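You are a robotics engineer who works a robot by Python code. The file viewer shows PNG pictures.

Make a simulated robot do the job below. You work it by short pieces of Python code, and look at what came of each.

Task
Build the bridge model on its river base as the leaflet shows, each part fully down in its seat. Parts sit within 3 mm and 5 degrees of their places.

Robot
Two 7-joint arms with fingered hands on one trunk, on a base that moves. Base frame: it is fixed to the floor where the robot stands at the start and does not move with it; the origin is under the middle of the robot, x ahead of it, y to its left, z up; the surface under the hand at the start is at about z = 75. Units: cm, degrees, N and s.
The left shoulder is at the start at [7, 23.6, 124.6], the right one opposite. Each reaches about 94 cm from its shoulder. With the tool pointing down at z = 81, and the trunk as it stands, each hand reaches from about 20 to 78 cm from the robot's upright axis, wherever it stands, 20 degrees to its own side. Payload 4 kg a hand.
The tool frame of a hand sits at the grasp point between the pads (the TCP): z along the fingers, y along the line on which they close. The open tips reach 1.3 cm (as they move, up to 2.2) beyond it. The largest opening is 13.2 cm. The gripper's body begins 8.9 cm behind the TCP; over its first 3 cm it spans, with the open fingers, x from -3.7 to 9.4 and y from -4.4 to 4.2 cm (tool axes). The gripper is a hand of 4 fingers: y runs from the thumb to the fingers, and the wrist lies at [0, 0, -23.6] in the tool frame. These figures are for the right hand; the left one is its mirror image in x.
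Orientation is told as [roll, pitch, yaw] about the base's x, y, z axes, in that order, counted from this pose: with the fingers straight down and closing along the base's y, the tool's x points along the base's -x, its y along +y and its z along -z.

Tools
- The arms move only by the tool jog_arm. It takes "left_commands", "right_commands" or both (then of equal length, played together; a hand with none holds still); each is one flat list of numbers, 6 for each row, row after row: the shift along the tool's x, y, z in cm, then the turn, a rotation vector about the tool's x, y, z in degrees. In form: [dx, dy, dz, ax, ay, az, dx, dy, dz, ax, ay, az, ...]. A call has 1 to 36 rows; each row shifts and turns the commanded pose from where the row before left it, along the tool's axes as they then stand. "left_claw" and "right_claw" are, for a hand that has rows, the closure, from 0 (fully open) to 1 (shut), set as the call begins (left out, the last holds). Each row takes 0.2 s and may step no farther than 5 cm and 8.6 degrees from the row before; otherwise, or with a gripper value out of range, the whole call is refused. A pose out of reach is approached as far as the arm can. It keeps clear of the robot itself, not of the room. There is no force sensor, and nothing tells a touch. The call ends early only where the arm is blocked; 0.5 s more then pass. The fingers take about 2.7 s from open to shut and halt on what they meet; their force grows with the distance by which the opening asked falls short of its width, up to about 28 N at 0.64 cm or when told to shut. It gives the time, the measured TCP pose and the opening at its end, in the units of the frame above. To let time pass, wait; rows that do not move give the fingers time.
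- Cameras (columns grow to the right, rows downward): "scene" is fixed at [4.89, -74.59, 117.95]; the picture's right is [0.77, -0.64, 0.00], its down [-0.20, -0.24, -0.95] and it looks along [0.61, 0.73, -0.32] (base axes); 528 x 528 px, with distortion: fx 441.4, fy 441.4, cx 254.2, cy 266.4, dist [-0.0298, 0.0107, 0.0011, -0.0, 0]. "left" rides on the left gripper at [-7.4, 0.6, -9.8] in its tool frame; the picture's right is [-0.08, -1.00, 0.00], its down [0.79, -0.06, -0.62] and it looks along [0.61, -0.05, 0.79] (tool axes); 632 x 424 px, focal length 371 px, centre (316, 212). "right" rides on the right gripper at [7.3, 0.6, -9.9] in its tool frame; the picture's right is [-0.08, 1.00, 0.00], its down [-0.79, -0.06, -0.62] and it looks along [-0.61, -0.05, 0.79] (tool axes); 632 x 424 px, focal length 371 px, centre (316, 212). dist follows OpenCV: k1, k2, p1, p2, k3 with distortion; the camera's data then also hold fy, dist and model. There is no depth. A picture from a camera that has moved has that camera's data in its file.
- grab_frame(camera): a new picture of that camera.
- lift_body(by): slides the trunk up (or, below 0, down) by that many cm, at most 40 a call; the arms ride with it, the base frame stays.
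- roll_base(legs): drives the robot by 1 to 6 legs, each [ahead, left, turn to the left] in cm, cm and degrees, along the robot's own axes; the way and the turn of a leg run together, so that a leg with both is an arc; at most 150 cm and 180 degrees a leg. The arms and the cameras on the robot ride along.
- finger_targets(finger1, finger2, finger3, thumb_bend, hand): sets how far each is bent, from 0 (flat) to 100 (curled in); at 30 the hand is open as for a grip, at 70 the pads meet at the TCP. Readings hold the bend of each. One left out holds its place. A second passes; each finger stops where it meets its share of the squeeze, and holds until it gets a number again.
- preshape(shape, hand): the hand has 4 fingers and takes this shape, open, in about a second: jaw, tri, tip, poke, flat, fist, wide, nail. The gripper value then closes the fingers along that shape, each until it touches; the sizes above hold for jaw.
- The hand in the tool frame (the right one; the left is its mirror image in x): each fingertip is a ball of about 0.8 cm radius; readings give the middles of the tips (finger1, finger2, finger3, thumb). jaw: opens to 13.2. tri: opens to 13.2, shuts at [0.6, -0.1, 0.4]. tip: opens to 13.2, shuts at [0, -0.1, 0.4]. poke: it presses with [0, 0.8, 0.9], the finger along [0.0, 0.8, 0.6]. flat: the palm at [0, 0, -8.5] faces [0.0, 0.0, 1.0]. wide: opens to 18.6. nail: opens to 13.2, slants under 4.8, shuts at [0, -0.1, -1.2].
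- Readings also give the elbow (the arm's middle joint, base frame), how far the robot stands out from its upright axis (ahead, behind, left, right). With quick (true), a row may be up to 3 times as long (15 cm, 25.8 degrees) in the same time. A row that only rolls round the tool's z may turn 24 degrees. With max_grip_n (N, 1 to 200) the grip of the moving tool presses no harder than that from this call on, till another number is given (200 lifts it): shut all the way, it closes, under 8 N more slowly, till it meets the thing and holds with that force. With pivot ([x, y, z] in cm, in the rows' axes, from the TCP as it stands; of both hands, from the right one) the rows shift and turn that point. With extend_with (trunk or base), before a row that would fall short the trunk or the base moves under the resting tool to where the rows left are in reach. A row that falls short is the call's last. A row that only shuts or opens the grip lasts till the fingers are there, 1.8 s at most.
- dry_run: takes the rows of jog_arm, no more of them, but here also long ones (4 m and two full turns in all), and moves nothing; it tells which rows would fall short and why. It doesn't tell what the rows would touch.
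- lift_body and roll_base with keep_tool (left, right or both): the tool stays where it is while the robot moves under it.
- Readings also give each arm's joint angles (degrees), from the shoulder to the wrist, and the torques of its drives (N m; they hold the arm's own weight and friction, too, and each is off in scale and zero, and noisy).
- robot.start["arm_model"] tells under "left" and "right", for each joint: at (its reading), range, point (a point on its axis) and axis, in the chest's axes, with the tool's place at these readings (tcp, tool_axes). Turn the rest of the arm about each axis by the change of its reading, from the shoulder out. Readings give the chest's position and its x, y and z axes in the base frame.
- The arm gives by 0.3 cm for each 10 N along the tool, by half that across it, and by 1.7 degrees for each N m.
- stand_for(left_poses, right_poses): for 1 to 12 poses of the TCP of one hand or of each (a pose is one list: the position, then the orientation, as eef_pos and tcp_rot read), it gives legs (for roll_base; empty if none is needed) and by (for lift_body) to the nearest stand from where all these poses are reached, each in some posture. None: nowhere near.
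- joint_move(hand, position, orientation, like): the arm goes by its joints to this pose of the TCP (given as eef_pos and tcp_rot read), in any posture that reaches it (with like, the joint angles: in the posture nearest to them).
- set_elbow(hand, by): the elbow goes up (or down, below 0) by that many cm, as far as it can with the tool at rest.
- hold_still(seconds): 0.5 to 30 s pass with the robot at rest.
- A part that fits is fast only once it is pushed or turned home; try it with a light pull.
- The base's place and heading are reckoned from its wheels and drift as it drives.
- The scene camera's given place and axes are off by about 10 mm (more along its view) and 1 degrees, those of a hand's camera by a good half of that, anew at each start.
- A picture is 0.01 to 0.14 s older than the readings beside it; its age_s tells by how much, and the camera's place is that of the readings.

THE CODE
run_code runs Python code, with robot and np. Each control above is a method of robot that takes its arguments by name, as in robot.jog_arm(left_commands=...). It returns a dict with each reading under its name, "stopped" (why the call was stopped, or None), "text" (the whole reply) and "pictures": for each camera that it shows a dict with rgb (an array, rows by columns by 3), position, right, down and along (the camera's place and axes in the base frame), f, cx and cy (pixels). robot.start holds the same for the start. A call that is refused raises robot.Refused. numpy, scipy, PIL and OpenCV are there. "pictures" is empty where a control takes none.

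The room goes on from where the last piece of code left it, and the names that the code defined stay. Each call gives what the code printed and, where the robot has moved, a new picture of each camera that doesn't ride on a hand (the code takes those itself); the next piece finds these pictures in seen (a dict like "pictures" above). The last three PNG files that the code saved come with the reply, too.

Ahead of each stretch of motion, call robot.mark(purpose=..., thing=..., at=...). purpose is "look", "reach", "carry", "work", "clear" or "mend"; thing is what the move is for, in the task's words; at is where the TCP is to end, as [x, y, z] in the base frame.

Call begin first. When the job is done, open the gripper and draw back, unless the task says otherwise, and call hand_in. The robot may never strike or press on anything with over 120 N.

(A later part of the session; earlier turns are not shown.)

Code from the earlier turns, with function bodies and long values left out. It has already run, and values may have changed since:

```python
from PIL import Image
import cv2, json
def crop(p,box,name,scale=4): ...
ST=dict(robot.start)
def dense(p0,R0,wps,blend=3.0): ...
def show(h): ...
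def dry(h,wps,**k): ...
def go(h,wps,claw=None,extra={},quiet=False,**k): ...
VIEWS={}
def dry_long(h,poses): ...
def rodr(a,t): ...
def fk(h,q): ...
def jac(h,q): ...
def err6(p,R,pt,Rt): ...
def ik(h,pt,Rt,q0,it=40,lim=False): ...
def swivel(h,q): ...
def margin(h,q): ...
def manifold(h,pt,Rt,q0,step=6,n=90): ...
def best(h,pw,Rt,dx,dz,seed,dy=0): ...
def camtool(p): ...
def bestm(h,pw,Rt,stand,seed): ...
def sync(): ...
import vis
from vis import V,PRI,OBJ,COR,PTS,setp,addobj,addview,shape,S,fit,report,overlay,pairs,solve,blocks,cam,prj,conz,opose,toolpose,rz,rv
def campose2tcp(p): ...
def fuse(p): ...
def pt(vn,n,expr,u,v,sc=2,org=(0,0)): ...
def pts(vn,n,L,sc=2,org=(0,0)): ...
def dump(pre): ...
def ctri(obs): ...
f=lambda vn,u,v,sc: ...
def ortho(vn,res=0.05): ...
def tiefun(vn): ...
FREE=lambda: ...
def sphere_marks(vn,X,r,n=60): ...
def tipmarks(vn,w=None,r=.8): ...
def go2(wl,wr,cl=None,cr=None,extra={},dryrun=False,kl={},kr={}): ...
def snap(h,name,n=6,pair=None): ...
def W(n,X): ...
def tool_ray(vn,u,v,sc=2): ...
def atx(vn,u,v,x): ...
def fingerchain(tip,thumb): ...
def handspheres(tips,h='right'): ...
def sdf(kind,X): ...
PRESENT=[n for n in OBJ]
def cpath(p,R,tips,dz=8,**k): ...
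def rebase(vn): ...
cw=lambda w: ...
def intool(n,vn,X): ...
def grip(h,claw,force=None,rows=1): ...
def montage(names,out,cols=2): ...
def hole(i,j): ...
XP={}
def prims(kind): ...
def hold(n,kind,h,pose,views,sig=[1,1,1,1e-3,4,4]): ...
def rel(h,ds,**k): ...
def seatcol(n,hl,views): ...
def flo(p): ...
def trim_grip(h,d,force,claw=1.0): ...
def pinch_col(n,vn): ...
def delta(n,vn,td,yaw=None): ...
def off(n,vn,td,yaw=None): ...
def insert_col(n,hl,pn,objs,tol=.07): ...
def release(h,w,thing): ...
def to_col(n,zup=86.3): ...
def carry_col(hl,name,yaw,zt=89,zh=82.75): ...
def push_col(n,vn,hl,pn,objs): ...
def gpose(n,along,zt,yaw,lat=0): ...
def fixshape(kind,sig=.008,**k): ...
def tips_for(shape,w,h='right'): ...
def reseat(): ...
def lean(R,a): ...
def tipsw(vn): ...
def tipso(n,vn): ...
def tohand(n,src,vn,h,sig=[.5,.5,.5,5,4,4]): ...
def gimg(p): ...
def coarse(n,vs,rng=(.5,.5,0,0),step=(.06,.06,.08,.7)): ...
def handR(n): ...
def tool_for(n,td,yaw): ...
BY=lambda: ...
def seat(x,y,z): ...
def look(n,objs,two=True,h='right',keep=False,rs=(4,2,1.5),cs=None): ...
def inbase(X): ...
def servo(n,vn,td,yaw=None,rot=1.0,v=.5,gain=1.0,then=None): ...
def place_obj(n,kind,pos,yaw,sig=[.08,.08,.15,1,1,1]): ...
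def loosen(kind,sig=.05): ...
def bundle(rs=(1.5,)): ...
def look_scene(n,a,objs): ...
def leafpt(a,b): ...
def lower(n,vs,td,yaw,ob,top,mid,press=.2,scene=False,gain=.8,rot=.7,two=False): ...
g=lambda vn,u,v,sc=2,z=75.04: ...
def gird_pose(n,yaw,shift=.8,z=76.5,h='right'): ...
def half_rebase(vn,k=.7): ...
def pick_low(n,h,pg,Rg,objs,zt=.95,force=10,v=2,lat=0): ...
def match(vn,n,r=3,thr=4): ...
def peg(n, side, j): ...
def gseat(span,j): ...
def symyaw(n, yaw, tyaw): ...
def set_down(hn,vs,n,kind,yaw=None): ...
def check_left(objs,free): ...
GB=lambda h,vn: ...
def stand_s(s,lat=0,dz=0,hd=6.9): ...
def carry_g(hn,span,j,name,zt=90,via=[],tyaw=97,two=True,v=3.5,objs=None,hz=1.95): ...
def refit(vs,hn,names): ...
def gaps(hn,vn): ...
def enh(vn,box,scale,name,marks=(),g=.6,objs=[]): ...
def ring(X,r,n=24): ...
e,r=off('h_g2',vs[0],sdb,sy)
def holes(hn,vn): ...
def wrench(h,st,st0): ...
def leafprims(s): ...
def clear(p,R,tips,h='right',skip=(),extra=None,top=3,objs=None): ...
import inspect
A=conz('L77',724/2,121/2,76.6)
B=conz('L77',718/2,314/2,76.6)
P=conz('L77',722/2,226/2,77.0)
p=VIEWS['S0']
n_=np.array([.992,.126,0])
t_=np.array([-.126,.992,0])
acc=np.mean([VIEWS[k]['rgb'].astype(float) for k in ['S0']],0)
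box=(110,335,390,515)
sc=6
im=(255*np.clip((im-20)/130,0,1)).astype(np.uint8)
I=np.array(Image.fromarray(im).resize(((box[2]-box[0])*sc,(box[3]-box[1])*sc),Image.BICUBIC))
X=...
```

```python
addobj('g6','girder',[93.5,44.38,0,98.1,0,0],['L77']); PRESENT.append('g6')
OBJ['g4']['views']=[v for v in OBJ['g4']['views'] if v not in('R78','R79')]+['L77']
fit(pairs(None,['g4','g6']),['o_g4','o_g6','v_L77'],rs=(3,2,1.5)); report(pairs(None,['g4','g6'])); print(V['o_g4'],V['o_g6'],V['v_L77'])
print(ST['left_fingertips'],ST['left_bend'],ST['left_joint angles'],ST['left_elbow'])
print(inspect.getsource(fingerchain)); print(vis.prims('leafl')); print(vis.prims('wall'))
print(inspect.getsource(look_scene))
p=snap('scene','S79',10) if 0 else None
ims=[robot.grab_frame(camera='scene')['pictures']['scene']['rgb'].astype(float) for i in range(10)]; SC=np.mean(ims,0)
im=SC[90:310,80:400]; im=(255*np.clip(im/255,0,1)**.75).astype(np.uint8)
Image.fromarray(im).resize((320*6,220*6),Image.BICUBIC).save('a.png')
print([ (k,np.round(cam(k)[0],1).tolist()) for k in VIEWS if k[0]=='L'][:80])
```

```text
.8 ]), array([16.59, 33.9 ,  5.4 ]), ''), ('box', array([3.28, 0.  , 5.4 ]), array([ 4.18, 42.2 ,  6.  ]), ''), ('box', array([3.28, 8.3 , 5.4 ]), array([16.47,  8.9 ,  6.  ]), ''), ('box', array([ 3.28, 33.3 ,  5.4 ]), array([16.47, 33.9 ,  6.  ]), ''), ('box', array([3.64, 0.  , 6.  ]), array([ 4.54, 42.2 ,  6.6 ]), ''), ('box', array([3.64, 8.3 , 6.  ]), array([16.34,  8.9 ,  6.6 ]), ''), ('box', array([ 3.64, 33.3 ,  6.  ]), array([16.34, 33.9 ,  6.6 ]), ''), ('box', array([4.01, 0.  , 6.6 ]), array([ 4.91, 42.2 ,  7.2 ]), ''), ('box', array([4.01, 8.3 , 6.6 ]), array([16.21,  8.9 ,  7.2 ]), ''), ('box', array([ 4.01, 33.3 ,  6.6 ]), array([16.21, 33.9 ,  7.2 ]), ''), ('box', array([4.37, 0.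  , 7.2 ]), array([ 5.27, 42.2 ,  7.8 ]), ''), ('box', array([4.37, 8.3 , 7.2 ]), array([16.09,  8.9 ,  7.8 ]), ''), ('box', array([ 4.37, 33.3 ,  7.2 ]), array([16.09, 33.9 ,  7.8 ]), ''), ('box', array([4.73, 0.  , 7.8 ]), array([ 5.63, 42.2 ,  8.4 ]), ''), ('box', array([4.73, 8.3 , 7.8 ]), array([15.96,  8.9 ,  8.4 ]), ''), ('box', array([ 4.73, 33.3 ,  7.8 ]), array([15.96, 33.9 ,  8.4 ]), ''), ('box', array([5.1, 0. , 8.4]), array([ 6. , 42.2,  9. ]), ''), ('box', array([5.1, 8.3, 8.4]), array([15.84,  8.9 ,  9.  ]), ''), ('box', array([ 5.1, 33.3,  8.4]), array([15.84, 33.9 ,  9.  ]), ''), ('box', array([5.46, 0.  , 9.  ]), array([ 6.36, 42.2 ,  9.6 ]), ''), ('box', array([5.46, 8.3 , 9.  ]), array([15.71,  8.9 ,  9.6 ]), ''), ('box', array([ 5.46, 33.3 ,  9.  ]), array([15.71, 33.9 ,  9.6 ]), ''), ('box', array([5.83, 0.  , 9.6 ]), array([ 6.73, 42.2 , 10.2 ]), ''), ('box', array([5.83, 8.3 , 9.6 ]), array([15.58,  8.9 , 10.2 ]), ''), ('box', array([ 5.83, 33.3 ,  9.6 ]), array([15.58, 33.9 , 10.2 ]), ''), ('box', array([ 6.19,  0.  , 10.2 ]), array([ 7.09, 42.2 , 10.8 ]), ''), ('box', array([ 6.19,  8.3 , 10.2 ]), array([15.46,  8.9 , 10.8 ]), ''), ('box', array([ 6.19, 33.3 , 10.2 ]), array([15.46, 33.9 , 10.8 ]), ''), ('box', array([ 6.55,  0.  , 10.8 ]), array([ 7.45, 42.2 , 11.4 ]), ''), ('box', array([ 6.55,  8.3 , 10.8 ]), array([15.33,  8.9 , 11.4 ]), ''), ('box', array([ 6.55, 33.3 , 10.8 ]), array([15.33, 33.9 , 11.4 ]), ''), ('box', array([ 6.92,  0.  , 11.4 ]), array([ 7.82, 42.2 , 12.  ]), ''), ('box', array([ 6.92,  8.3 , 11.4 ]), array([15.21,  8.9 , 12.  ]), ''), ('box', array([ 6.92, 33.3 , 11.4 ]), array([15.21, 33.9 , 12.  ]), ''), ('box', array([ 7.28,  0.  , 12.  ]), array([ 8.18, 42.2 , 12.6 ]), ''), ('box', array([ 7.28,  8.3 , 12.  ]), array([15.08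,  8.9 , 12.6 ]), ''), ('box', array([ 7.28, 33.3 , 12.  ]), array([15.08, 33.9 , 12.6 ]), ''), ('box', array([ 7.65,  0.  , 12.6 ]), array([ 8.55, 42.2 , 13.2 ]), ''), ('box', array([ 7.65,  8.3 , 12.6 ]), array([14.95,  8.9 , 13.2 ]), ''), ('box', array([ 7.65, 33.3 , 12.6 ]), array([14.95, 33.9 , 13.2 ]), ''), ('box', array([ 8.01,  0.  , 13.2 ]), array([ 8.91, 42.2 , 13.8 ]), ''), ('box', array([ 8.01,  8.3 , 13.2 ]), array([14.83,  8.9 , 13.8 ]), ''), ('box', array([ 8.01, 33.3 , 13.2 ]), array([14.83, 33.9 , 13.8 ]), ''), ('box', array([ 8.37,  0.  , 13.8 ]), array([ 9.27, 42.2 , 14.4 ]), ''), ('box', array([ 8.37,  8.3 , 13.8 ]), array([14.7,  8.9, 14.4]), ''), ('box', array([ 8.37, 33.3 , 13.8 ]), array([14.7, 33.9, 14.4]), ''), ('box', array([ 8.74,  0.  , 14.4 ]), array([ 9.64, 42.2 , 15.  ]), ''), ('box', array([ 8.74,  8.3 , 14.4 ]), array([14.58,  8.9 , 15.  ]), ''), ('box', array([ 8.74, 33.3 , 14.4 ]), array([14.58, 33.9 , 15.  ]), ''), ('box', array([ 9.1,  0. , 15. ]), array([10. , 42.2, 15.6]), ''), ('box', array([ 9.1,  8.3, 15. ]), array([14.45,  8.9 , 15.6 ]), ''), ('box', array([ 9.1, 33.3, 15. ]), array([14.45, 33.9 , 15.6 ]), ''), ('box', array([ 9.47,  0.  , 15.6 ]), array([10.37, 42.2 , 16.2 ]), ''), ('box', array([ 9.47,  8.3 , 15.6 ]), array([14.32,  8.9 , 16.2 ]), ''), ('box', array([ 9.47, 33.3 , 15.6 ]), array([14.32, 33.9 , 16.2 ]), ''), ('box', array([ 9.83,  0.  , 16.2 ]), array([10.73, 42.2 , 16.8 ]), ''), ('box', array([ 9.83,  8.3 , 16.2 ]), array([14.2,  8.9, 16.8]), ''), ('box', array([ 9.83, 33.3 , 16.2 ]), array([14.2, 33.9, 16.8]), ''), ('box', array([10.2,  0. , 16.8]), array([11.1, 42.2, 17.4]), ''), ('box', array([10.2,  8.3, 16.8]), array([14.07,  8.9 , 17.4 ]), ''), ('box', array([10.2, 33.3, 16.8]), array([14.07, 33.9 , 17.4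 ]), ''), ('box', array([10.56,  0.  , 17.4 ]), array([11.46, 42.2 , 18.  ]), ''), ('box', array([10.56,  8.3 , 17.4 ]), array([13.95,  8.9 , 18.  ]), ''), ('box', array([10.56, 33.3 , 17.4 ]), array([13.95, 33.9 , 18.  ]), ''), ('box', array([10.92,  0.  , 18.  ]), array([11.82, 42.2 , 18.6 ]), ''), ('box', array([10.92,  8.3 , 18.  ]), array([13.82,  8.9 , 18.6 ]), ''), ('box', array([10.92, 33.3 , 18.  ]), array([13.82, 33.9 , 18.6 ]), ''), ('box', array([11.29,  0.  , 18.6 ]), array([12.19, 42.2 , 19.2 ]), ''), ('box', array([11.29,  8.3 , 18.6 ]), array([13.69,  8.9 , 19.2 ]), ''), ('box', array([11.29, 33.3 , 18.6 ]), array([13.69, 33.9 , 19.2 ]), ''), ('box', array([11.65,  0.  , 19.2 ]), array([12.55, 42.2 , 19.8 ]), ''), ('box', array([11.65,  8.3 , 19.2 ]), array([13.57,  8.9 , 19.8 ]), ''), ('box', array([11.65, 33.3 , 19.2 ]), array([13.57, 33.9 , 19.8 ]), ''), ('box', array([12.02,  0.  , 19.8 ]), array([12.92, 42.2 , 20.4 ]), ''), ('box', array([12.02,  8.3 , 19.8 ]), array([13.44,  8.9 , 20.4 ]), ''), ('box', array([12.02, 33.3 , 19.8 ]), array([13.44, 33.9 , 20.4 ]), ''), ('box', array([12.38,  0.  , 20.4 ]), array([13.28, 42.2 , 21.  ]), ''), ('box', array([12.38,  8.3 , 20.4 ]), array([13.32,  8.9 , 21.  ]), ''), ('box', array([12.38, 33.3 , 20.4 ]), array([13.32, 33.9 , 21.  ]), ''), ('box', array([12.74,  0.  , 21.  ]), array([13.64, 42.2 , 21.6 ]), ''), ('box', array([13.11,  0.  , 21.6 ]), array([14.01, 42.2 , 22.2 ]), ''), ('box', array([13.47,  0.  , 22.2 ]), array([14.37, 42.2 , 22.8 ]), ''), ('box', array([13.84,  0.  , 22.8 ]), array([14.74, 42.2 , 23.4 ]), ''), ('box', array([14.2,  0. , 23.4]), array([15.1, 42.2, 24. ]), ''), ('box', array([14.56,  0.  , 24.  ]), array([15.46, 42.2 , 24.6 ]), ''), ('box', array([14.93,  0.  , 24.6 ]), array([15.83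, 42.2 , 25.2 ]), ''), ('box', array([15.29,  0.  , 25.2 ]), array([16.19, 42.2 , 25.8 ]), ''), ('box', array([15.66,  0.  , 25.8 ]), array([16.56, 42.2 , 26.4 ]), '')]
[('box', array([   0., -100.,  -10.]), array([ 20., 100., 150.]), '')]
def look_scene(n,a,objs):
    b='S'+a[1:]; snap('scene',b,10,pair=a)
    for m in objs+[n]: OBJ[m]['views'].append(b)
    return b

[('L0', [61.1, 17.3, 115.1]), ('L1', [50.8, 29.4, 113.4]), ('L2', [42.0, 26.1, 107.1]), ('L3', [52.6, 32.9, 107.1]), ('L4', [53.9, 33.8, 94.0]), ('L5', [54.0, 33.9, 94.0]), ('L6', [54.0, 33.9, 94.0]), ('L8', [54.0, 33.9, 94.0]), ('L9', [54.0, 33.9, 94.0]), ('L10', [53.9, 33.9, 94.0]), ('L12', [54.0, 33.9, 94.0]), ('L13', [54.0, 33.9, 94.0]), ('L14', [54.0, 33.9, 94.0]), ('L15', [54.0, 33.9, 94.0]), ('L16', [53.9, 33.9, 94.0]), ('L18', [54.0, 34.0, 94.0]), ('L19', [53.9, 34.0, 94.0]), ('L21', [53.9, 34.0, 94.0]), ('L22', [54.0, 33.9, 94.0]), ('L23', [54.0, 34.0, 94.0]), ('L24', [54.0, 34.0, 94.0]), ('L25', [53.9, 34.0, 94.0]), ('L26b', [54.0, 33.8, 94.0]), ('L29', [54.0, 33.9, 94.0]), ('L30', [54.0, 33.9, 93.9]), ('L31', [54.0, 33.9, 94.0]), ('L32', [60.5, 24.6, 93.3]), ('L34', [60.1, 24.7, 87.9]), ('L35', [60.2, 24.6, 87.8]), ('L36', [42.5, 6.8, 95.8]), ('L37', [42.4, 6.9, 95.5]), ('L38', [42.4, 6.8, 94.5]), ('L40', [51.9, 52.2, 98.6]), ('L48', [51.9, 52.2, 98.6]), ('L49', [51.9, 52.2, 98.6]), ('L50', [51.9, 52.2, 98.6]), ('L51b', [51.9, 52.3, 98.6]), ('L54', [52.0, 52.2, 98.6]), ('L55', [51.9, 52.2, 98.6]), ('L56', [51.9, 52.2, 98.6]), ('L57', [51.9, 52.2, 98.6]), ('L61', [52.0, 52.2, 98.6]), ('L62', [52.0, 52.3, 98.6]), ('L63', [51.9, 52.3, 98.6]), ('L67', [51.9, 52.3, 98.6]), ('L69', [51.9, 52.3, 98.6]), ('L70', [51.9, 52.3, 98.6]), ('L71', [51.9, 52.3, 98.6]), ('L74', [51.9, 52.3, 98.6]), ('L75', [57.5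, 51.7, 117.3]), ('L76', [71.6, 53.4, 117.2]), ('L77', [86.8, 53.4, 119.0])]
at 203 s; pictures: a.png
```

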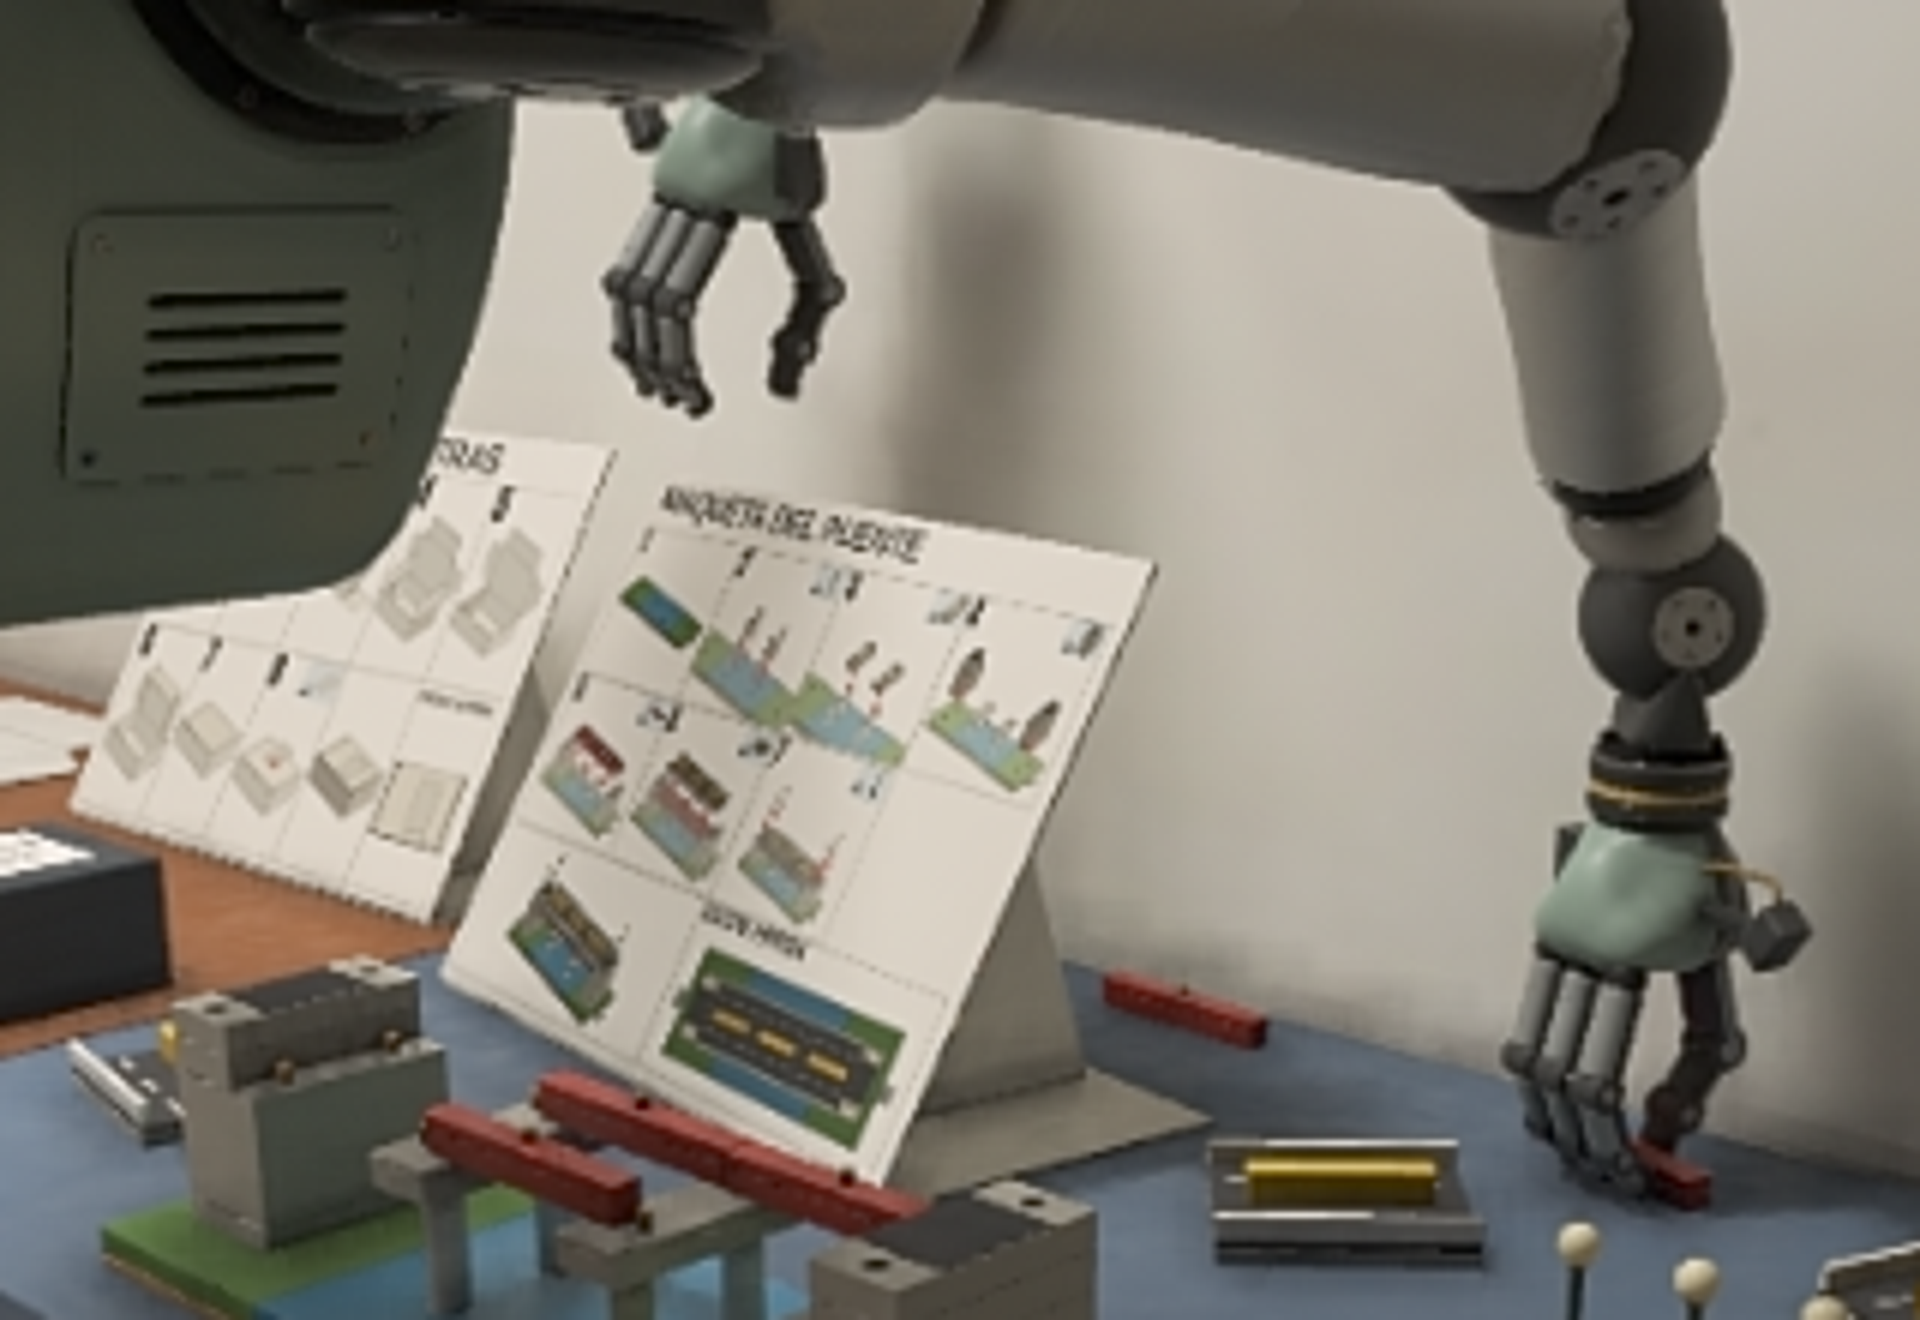

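```python
report(pairs(None,['g4','g6'])); print(V['o_g4'],V['o_g6'],V['v_L77'])
print(ST['left_fingertips'],ST['left_bend'],ST['left_joint angles'],ST['left_elbow'])
for k,f in (('L75','a.png'),('L76','b.png')): overlay(k,f,None,2,objs=[])
print(VIEWS['L75'].get('epoch'),VIEWS['L76'].get('epoch'),V['v_L75'],V['v_L76'])
```

```text
R2 g4 3/0.08
S0 g4 28/0.39
Sx g4 29/0.30
R77 g4 37/0.15
L77 g4 61/0.08; g6 86/0.14
[96.23 20.1   0.   93.02  0.    0.  ] [93.51 44.37  0.   97.74  0.    0.  ] [-0.   -0.01  0.01 -0.03  0.   -0.02]
[[-2.26, 3.49, 0.5], [-0.05, 3.52, 0.48], [2.31, 3.52, 0.55], [-0.08, -3.81, 0.36]] [53.0, 53.0, 53.0, 53.0] [124.0, 26.2, -138.2, 67.8, -78.2, 30.5, -63.3] [58.49, 45.0, 141.03]
1 2 [ 0.01 -0.   -0.02  0.03  0.01  0.05] [ 0.01 -0.03  0.01 -0.02 -0.    0.  ]
at 203 s; pictures: a.png, b.png
```

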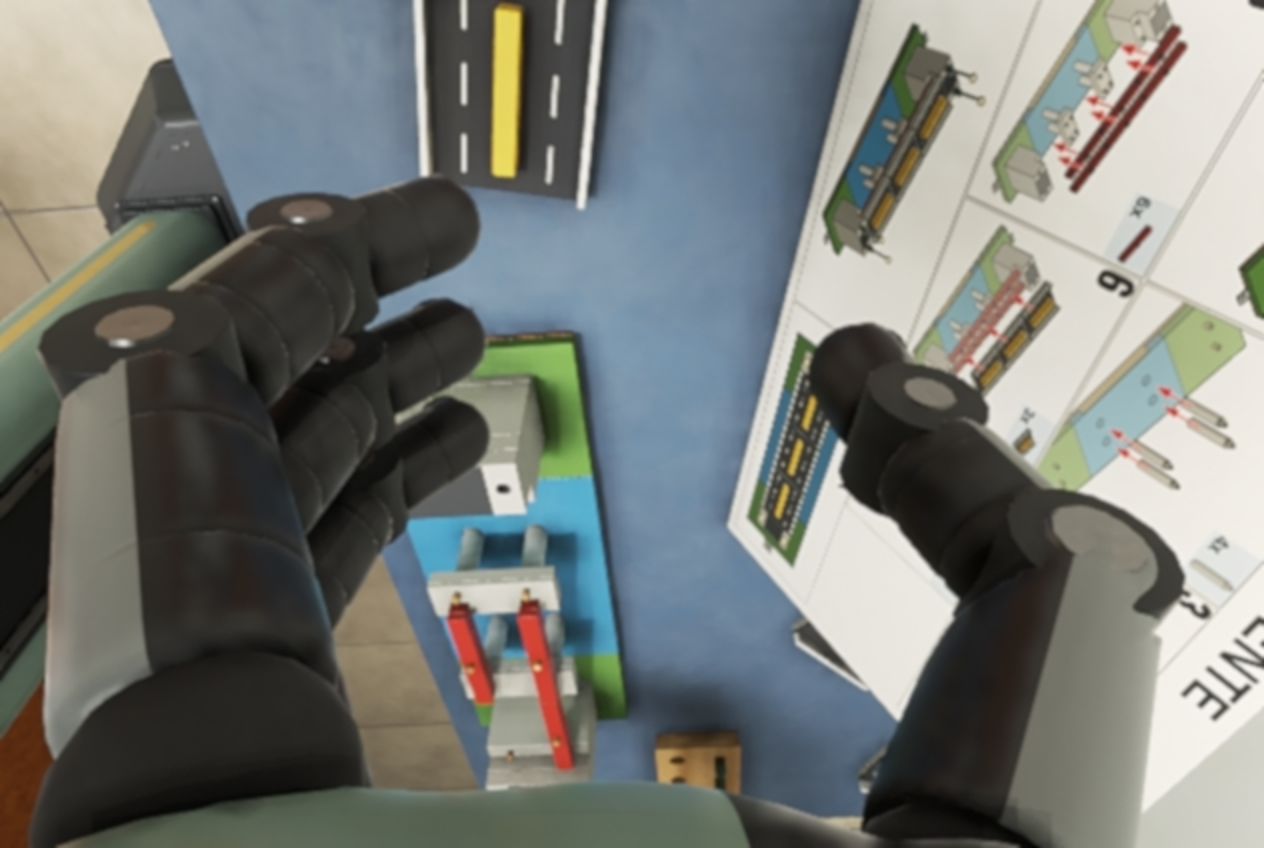

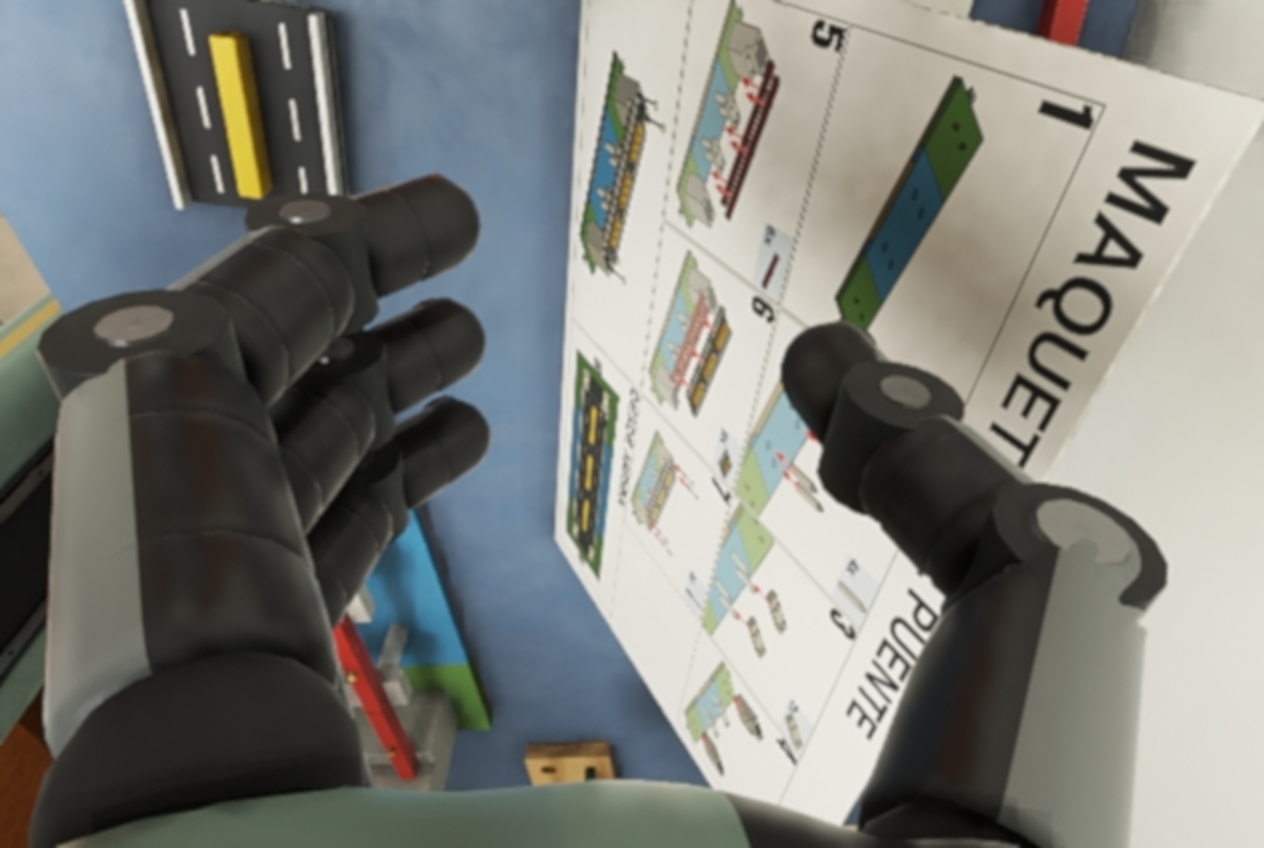

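```python
def tri2(obs):
    A=np.zeros((3,3));b=np.zeros(3);L=[]
    for vn,u,v in obs:
        o,d=cray(vn,u,v); d=d/np.linalg.norm(d); M=np.eye(3)-np.outer(d,d); A+=M;b+=M@o;L.append((o,M))
    X=np.linalg.solve(A,b); return X,[round(float(np.linalg.norm(M@(X-o))),2) for o,M in L]
h2=lambda u,v:(u/2-.25,v/2-.25); s6=lambda u,v:(80+u/6-.42,90+v/6-.42)
NT=lambda X:np.round([X@n_,X@t_,X[2]],2)
X,e=tri2([('L76',*h2(1263,99)),('L77',*h2(503,183))]); print('top left front',X,NT(X),e)
X,e=tri2([('L76',*h2(557,541)),('L75',*h2(728,526)),('S0',*s6(885,1185))]); print('bottom right',X,NT(X),e)
X=conz('L77',*h2(288,46),75.2); print('bottom left',X,NT(X))
for u,v in [(517,186),(513,260),(487,560),(467,790),(503,183)]:
    X=conz('L77',*h2(u,v),101.1); print('top edge',X,NT(X))
for u,v in [(651,108),(560,664)]:
    X=conz('L77',*h2(u,v),75.3); print('plate',X,NT(X))
for u,v in [(607,257),(557,583)]:
    X=conz('L77',*h2(u,v),75.3); print('strut foot',X,NT(X))
for u,v in [(1085,1075),(1213,1122)]:
    X=conz('S0',*s6(u,v),75.3); print('scene foot/plate',X,NT(X))
for u,v in [(432,922),(70,808)]:
    X=conz('S0',*s6(u,v),75.04); print('neigh bottom',X,NT(X))
for z in (99,101,103): X=conz('S0',*s6(612,450),z); print('neigh top',X,NT(X))
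for z in (100.5,101,101.5): X=conz('S0',*s6(1155,563),z); print('top right',X,NT(X))
for u,v in [(808,10),(790,220),(755,620),(742,780)]: print('edge',NT(conz('L77',*h2(u,v),75.04)))
for u,v in [(72,2),(330,320),(470,495),(745,843)]: print('edgeR',NT(conz('R77',*h2(u,v),75.04)))
T=[crop('L77',(225,70,335,200),6) if 0 else None]
im=VIEWS['L77']['rgb'][10:210,130:420].astype(float); im=(255*(im/255)**.9).astype(np.uint8)
Image.fromarray(im).resize((290*6,200*6),Image.BICUBIC).save('a.png')
```

```text
Traceback (most recent call last):
  File "code102", line 8, in <module>
    X,e=tri2([('L76',*h2(1263,99)),('L77',*h2(503,183))]); print('top left front',X,NT(X),e)
        ~~~~^^^^^^^^^^^^^^^^^^^^^^^^^^^^^^^^^^^^^^^^^^^^^
  File "code102", line 4, in tri2
    o,d=cray(vn,u,v); d=d/np.linalg.norm(d); M=np.eye(3)-np.outer(d,d); A+=M;b+=M@o;L.append((o,M))
        ^^^^
NameError: name 'cray' is not defined
at 203 s; pictures: none, as the robot has not moved
```

```python
cray=vis.cray
X,e=tri2([('L76',*h2(1263,99)),('L77',*h2(503,183))]); print('top left front',X,NT(X),e)
X,e=tri2([('L76',*h2(557,541)),('L75',*h2(728,526)),('S0',*s6(885,1185))]); print('bottom right',X,NT(X),e)
X=conz('L77',*h2(288,46),75.2); print('bottom left',X,NT(X))
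for u,v in [(517,186),(513,260),(487,560),(467,790),(503,183)]:
    X=conz('L77',*h2(u,v),101.1); print('top edge',X,NT(X))
for u,v in [(651,108),(560,664)]:
    X=conz('L77',*h2(u,v),75.3); print('plate',X,NT(X))
for u,v in [(607,257),(557,583)]:
    X=conz('L77',*h2(u,v),75.3); print('strut foot',X,NT(X))
for u,v in [(1085,1075),(1213,1122)]:
    X=conz('S0',*s6(u,v),75.3); print('scene foot/plate',X,NT(X))
for u,v in [(432,922),(70,808)]:
    X=conz('S0',*s6(u,v),75.04); print('neigh bottom',X,NT(X))
for z in (99,101,103): X=conz('S0',*s6(612,450),z); print('neigh top',X,NT(X))
for z in (100.5,101,101.5): X=conz('S0',*s6(1155,563),z); print('top right',X,NT(X))
for u,v in [(808,10),(790,220),(755,620),(742,780)]: print('edge',NT(conz('L77',*h2(u,v),75.04)))
for u,v in [(72,2),(330,320),(470,495),(745,843)]: print('edgeR',NT(conz('R77',*h2(u,v),75.04)))
im=VIEWS['L77']['rgb'][10:210,130:420].astype(float); im=(255*(im/255)**.9).astype(np.uint8)
Image.fromarray(im).resize((290*6,200*6),Image.BICUBIC).save('a.png')
```

```text
top left front [ 84.44  50.01 101.45] [ 90.07  38.97 101.45] [0.01, 0.01]
bottom right [67.85  8.93 76.08] [68.44  0.31 76.08] [0.11, 0.4, 0.51]
bottom left [69.52 50.62 75.2 ] [75.34 41.45 75.2 ]
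top edge [ 84.72  49.92 101.1 ] [ 90.33  38.85 101.1 ]
top edge [ 84.7   48.15 101.1 ] [ 90.09  37.1  101.1 ]
top edge [ 84.29  38.83 101.1 ] [ 88.51  27.9  101.1 ]
top edge [ 83.81  28.   101.1 ] [ 86.67  17.22 101.1 ]
top edge [ 84.39  49.95 101.1 ] [ 90.01  38.92 101.1 ]
plate [88.81 49.81 75.3 ] [94.38 38.23 75.3 ]
plate [86.79  7.87 75.3 ] [87.09 -3.13 75.3 ]
strut foot [87.25 41.37 75.3 ] [91.76 30.04 75.3 ]
strut foot [85.98 16.19 75.3 ] [87.33  5.23 75.3 ]
scene foot/plate [86.33 16.53 75.3 ] [87.72  5.52 75.3 ]
scene foot/plate [86.55  7.69 75.3 ] [86.83 -3.28 75.3 ]
neigh bottom [75.11 62.28 75.04] [82.35 52.32 75.04]
neigh bottom [ 69.51 104.41  75.04] [82.11 94.82 75.04]
neigh top [102.19  84.53  99.  ] [112.02  70.98  99.  ]
neigh top [ 91.7   67.19 101.  ] [ 99.44  55.1  101.  ]
neigh top [ 81.22  49.85 103.  ] [ 86.85  39.22 103.  ]
top right [ 87.43  13.42 100.5 ] [ 88.42   2.3  100.5 ]
top right [ 85.01  10.8  101.  ] [ 85.69   0.   101.  ]
top right [ 82.59   8.17 101.5 ] [ 82.96  -2.3  101.5 ]
edge [102.55  42.81  75.04]
edge [102.58  32.02  75.04]
edge [102.61   0.96  75.04]
edge [102.71 -18.19  75.04]
edgeR [102.6  -29.07  75.04]
edgeR [102.47 -20.95  75.04]
edgeR [102.42 -14.    75.04]
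edgeR [102.37  13.35  75.04]
at 203 s; pictures: a.png
```

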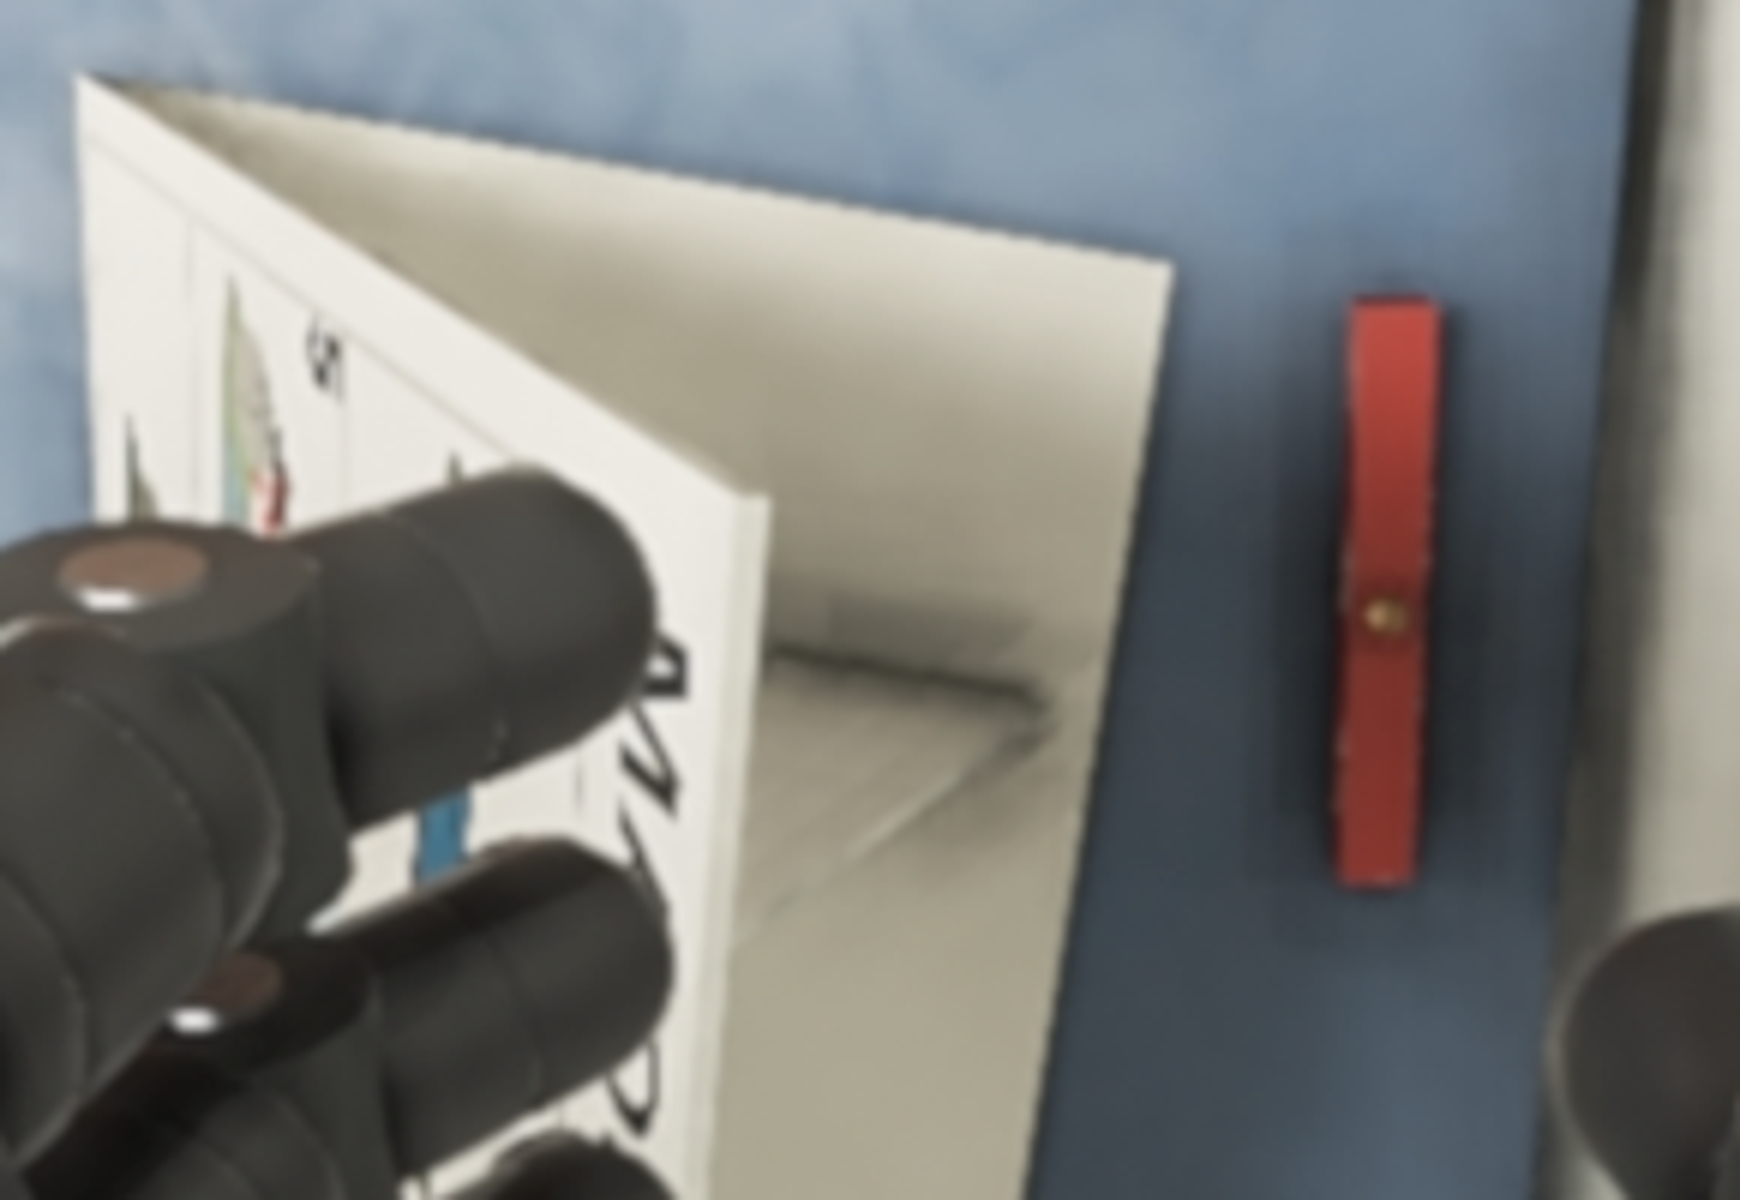

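```python
tt,Rt=toolpose('L77')
def ontool(vn,u,v,x):
    tt,Rt=toolpose(vn); o,d=cray(vn,u,v); o=Rt.T@(o-tt); d=Rt.T@d; return o+d*(x-o[0])/d[0]
for nm,u,v,x in [('f knuckle outer',39,350,-3.08),('f knuckle centre',133,326,-3.1),('f knuckle inner',228,310,-3.08),('th outer',1167,570,-.9),('th centre',1082,536,-.95),('f distal c',303,211,-3.05),('th distal c',903,391,-.9)]:
    print(nm,ontool('L77',*h2(u,v),x))
print(np.round(fingerchain([-2.26,3.49,.5],False),2),np.round(fingerchain([-.08,-3.81,.36],True),2))
# new leaflet model: local x toward the wall, y along the bottom edge
A=np.array([69.52,50.62]); ang=np.degrees(np.arctan2(49.81-7.87,88.81-86.79))-90; print('leaflet yaw',ang)
Rl=rz(ang); org=np.array([*A,0])-Rl@[0,42,0]
loc=lambda X:np.round((np.array(X)-org)@Rl,2)
for X in [(84.72,49.92,101.3),(84.44,50.01,101.45),(83.81,28,101.1),(88.81,49.81,75.3),(86.79,7.87,75.3),(87.25,41.37,75.3),(85.98,16.19,75.3)]: print(loc(X))
for u,v in [(1085,1075),(1035,865)]:
    o,d=cray('S0',*s6(u,v)); o=(o-org)@Rl; d=d@Rl; print('strut edge',o+d*(8.3-o[1])/d[1])
for u,v in [(607,257),(505,335)]:
    o,d=cray('L77',*h2(u,v)); o=(o-org)@Rl; d=d@Rl; print('strut edge L',o+d*(33.6-o[1])/d[1])
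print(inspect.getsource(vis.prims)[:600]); print(type(XP),list(XP.keys()) if hasattr(XP,'keys') else XP)
```

```text
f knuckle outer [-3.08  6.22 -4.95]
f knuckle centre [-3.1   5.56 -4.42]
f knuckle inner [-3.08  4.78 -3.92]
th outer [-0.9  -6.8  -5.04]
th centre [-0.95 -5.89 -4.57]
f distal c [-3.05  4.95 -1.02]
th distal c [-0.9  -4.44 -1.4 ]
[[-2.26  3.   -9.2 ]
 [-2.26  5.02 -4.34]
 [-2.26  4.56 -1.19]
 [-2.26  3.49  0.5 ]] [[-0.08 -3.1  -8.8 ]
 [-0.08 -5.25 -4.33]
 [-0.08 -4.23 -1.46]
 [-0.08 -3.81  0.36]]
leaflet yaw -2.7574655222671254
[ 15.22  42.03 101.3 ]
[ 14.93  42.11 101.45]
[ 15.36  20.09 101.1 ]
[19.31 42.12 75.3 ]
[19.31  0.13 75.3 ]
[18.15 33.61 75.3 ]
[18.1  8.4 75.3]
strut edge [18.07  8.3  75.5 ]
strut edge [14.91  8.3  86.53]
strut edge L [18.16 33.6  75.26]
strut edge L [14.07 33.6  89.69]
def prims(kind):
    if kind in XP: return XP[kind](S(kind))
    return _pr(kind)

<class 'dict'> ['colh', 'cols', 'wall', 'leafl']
at 203 s; pictures: none, as the robot has not moved
```

```python
p=snap('scene','S80',12)
def drawhand(vn,tt,Rt,tips,h,box,sc,gam=.75):
    im=VIEWS[vn]['rgb'][box[1]:box[3],box[0]:box[2]].astype(float); im=(255*np.clip(im/255,0,1)**gam).astype(np.uint8)
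    I=np.array(Image.fromarray(im).resize(((box[2]-box[0])*sc,(box[3]-box[1])*sc),Image.BICUBIC)); c=cam(vn)
    T=lambda X:tuple(int(round(((q-box[i]+.5)*sc-.5)*16)) for i,q in enumerate(prj(c,tt+Rt@X)))
    for i,tip in enumerate(tips):
        th=i==3; ch=fingerchain(tip,th); r=.95 if th else .82
        for j,kr in((1,1.13 if th else 1.0),(2,.97 if th else .86)):
            for sx in(-1,1):
                for a in np.linspace(0,2*np.pi,20,endpoint=False): cv2.circle(I,T(ch[j]+[sx*r,kr*np.cos(a),kr*np.sin(a)]),14,(255,0,255),-1,cv2.LINE_AA,4)
    for cz,r in((-23.6,4.0),(-31,4.4)):
        X=tt+Rt@[0,0,cz]; d=X-c[0]; d/=np.linalg.norm(d); a1=np.cross(d,[0,0,1]); a1/=np.linalg.norm(a1); a2=np.cross(d,a1)
        for a in np.linspace(0,2*np.pi,40,endpoint=False): cv2.circle(I,T(Rt.T@(X+r*(a1*np.cos(a)+a2*np.sin(a))-tt)),14,(0,255,0),-1,cv2.LINE_AA,4)
    return I
T1=drawhand('S80',*toolpose('L77'),ST['left_fingertips'],'left',(170,100,232,168),14)
T2=drawhand('S80',*toolpose('R79'),ST['right_fingertips'],'right',(320,150,390,295),7)
montage([T1,T2],'a.png')
for k in VIEWS:
    if k[0] in 'LR' and VIEWS[k].get('pair'):
        a=VIEWS[k]['pair']; print(k,a,np.round(toolpose(a)[0],1),np.round(np.array(VIEWS[a]['tips'])[1],1) if 'tips' in VIEWS[a] else list(VIEWS[a].keys())[:0],end='; ')
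print(list(VIEWS['R79'].keys()))
```

```text
Traceback (most recent call last):
  File "code105", line 17, in <module>
    montage([T1,T2],'a.png')
    ~~~~~~~^^^^^^^^^^^^^^^^^
  File "code27", line 3, in montage
    ims=[Image.open(n) for n in names]; Wd=max(i.width for i in ims);H=max(i.height for i in ims); rows=(len(ims)+cols-1)//cols
         ~~~~~~~~~~^^^
AttributeError: 'numpy.ndarray' object has no attribute 'read'. Did you mean: 'real'?
at 203 s; pictures: none, as the robot has not moved
```

```python
Image.fromarray(T1).save('a.png'); Image.fromarray(T2).save('b.png')
print(list(VIEWS['R79'].keys())); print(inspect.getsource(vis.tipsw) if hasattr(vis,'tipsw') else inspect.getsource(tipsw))
for k in VIEWS:
    if k[0] in 'LR' and VIEWS[k].get('pair'):
        a=VIEWS[k]['pair']; t,R=toolpose(a); print(k,a,np.round(t).tolist(),np.round(((tipsw(a)-t)@R)[1,1],1),end='; ')
```

```text
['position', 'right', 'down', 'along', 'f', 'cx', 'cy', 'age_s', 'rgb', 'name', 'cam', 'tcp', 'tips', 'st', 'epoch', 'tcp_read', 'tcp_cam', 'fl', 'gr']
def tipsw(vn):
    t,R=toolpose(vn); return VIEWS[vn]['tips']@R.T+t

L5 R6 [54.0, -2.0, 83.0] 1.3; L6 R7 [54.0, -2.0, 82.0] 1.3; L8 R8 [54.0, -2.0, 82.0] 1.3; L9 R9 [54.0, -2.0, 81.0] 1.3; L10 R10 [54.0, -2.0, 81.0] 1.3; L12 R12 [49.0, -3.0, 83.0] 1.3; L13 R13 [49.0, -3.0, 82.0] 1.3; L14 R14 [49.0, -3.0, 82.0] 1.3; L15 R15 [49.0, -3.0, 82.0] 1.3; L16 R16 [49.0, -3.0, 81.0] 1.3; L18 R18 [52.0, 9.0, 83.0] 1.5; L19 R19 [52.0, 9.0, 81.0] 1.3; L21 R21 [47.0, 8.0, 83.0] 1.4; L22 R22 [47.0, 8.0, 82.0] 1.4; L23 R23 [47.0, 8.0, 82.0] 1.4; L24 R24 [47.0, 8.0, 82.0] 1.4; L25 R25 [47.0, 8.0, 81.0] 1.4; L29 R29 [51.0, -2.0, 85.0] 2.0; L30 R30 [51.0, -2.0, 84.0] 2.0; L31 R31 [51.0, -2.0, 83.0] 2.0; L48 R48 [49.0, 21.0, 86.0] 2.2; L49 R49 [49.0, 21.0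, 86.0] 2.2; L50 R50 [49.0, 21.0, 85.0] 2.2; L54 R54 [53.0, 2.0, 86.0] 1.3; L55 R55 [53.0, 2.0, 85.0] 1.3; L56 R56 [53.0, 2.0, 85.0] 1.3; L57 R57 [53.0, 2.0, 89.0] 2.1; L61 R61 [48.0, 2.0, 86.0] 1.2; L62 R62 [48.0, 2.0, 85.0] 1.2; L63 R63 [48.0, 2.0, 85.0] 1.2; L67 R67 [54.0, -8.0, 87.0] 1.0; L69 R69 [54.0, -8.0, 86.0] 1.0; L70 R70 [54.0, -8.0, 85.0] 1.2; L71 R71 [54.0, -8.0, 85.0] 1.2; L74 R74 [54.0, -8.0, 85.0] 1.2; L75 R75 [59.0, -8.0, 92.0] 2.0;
at 203 s; pictures: a.png, b.png
```

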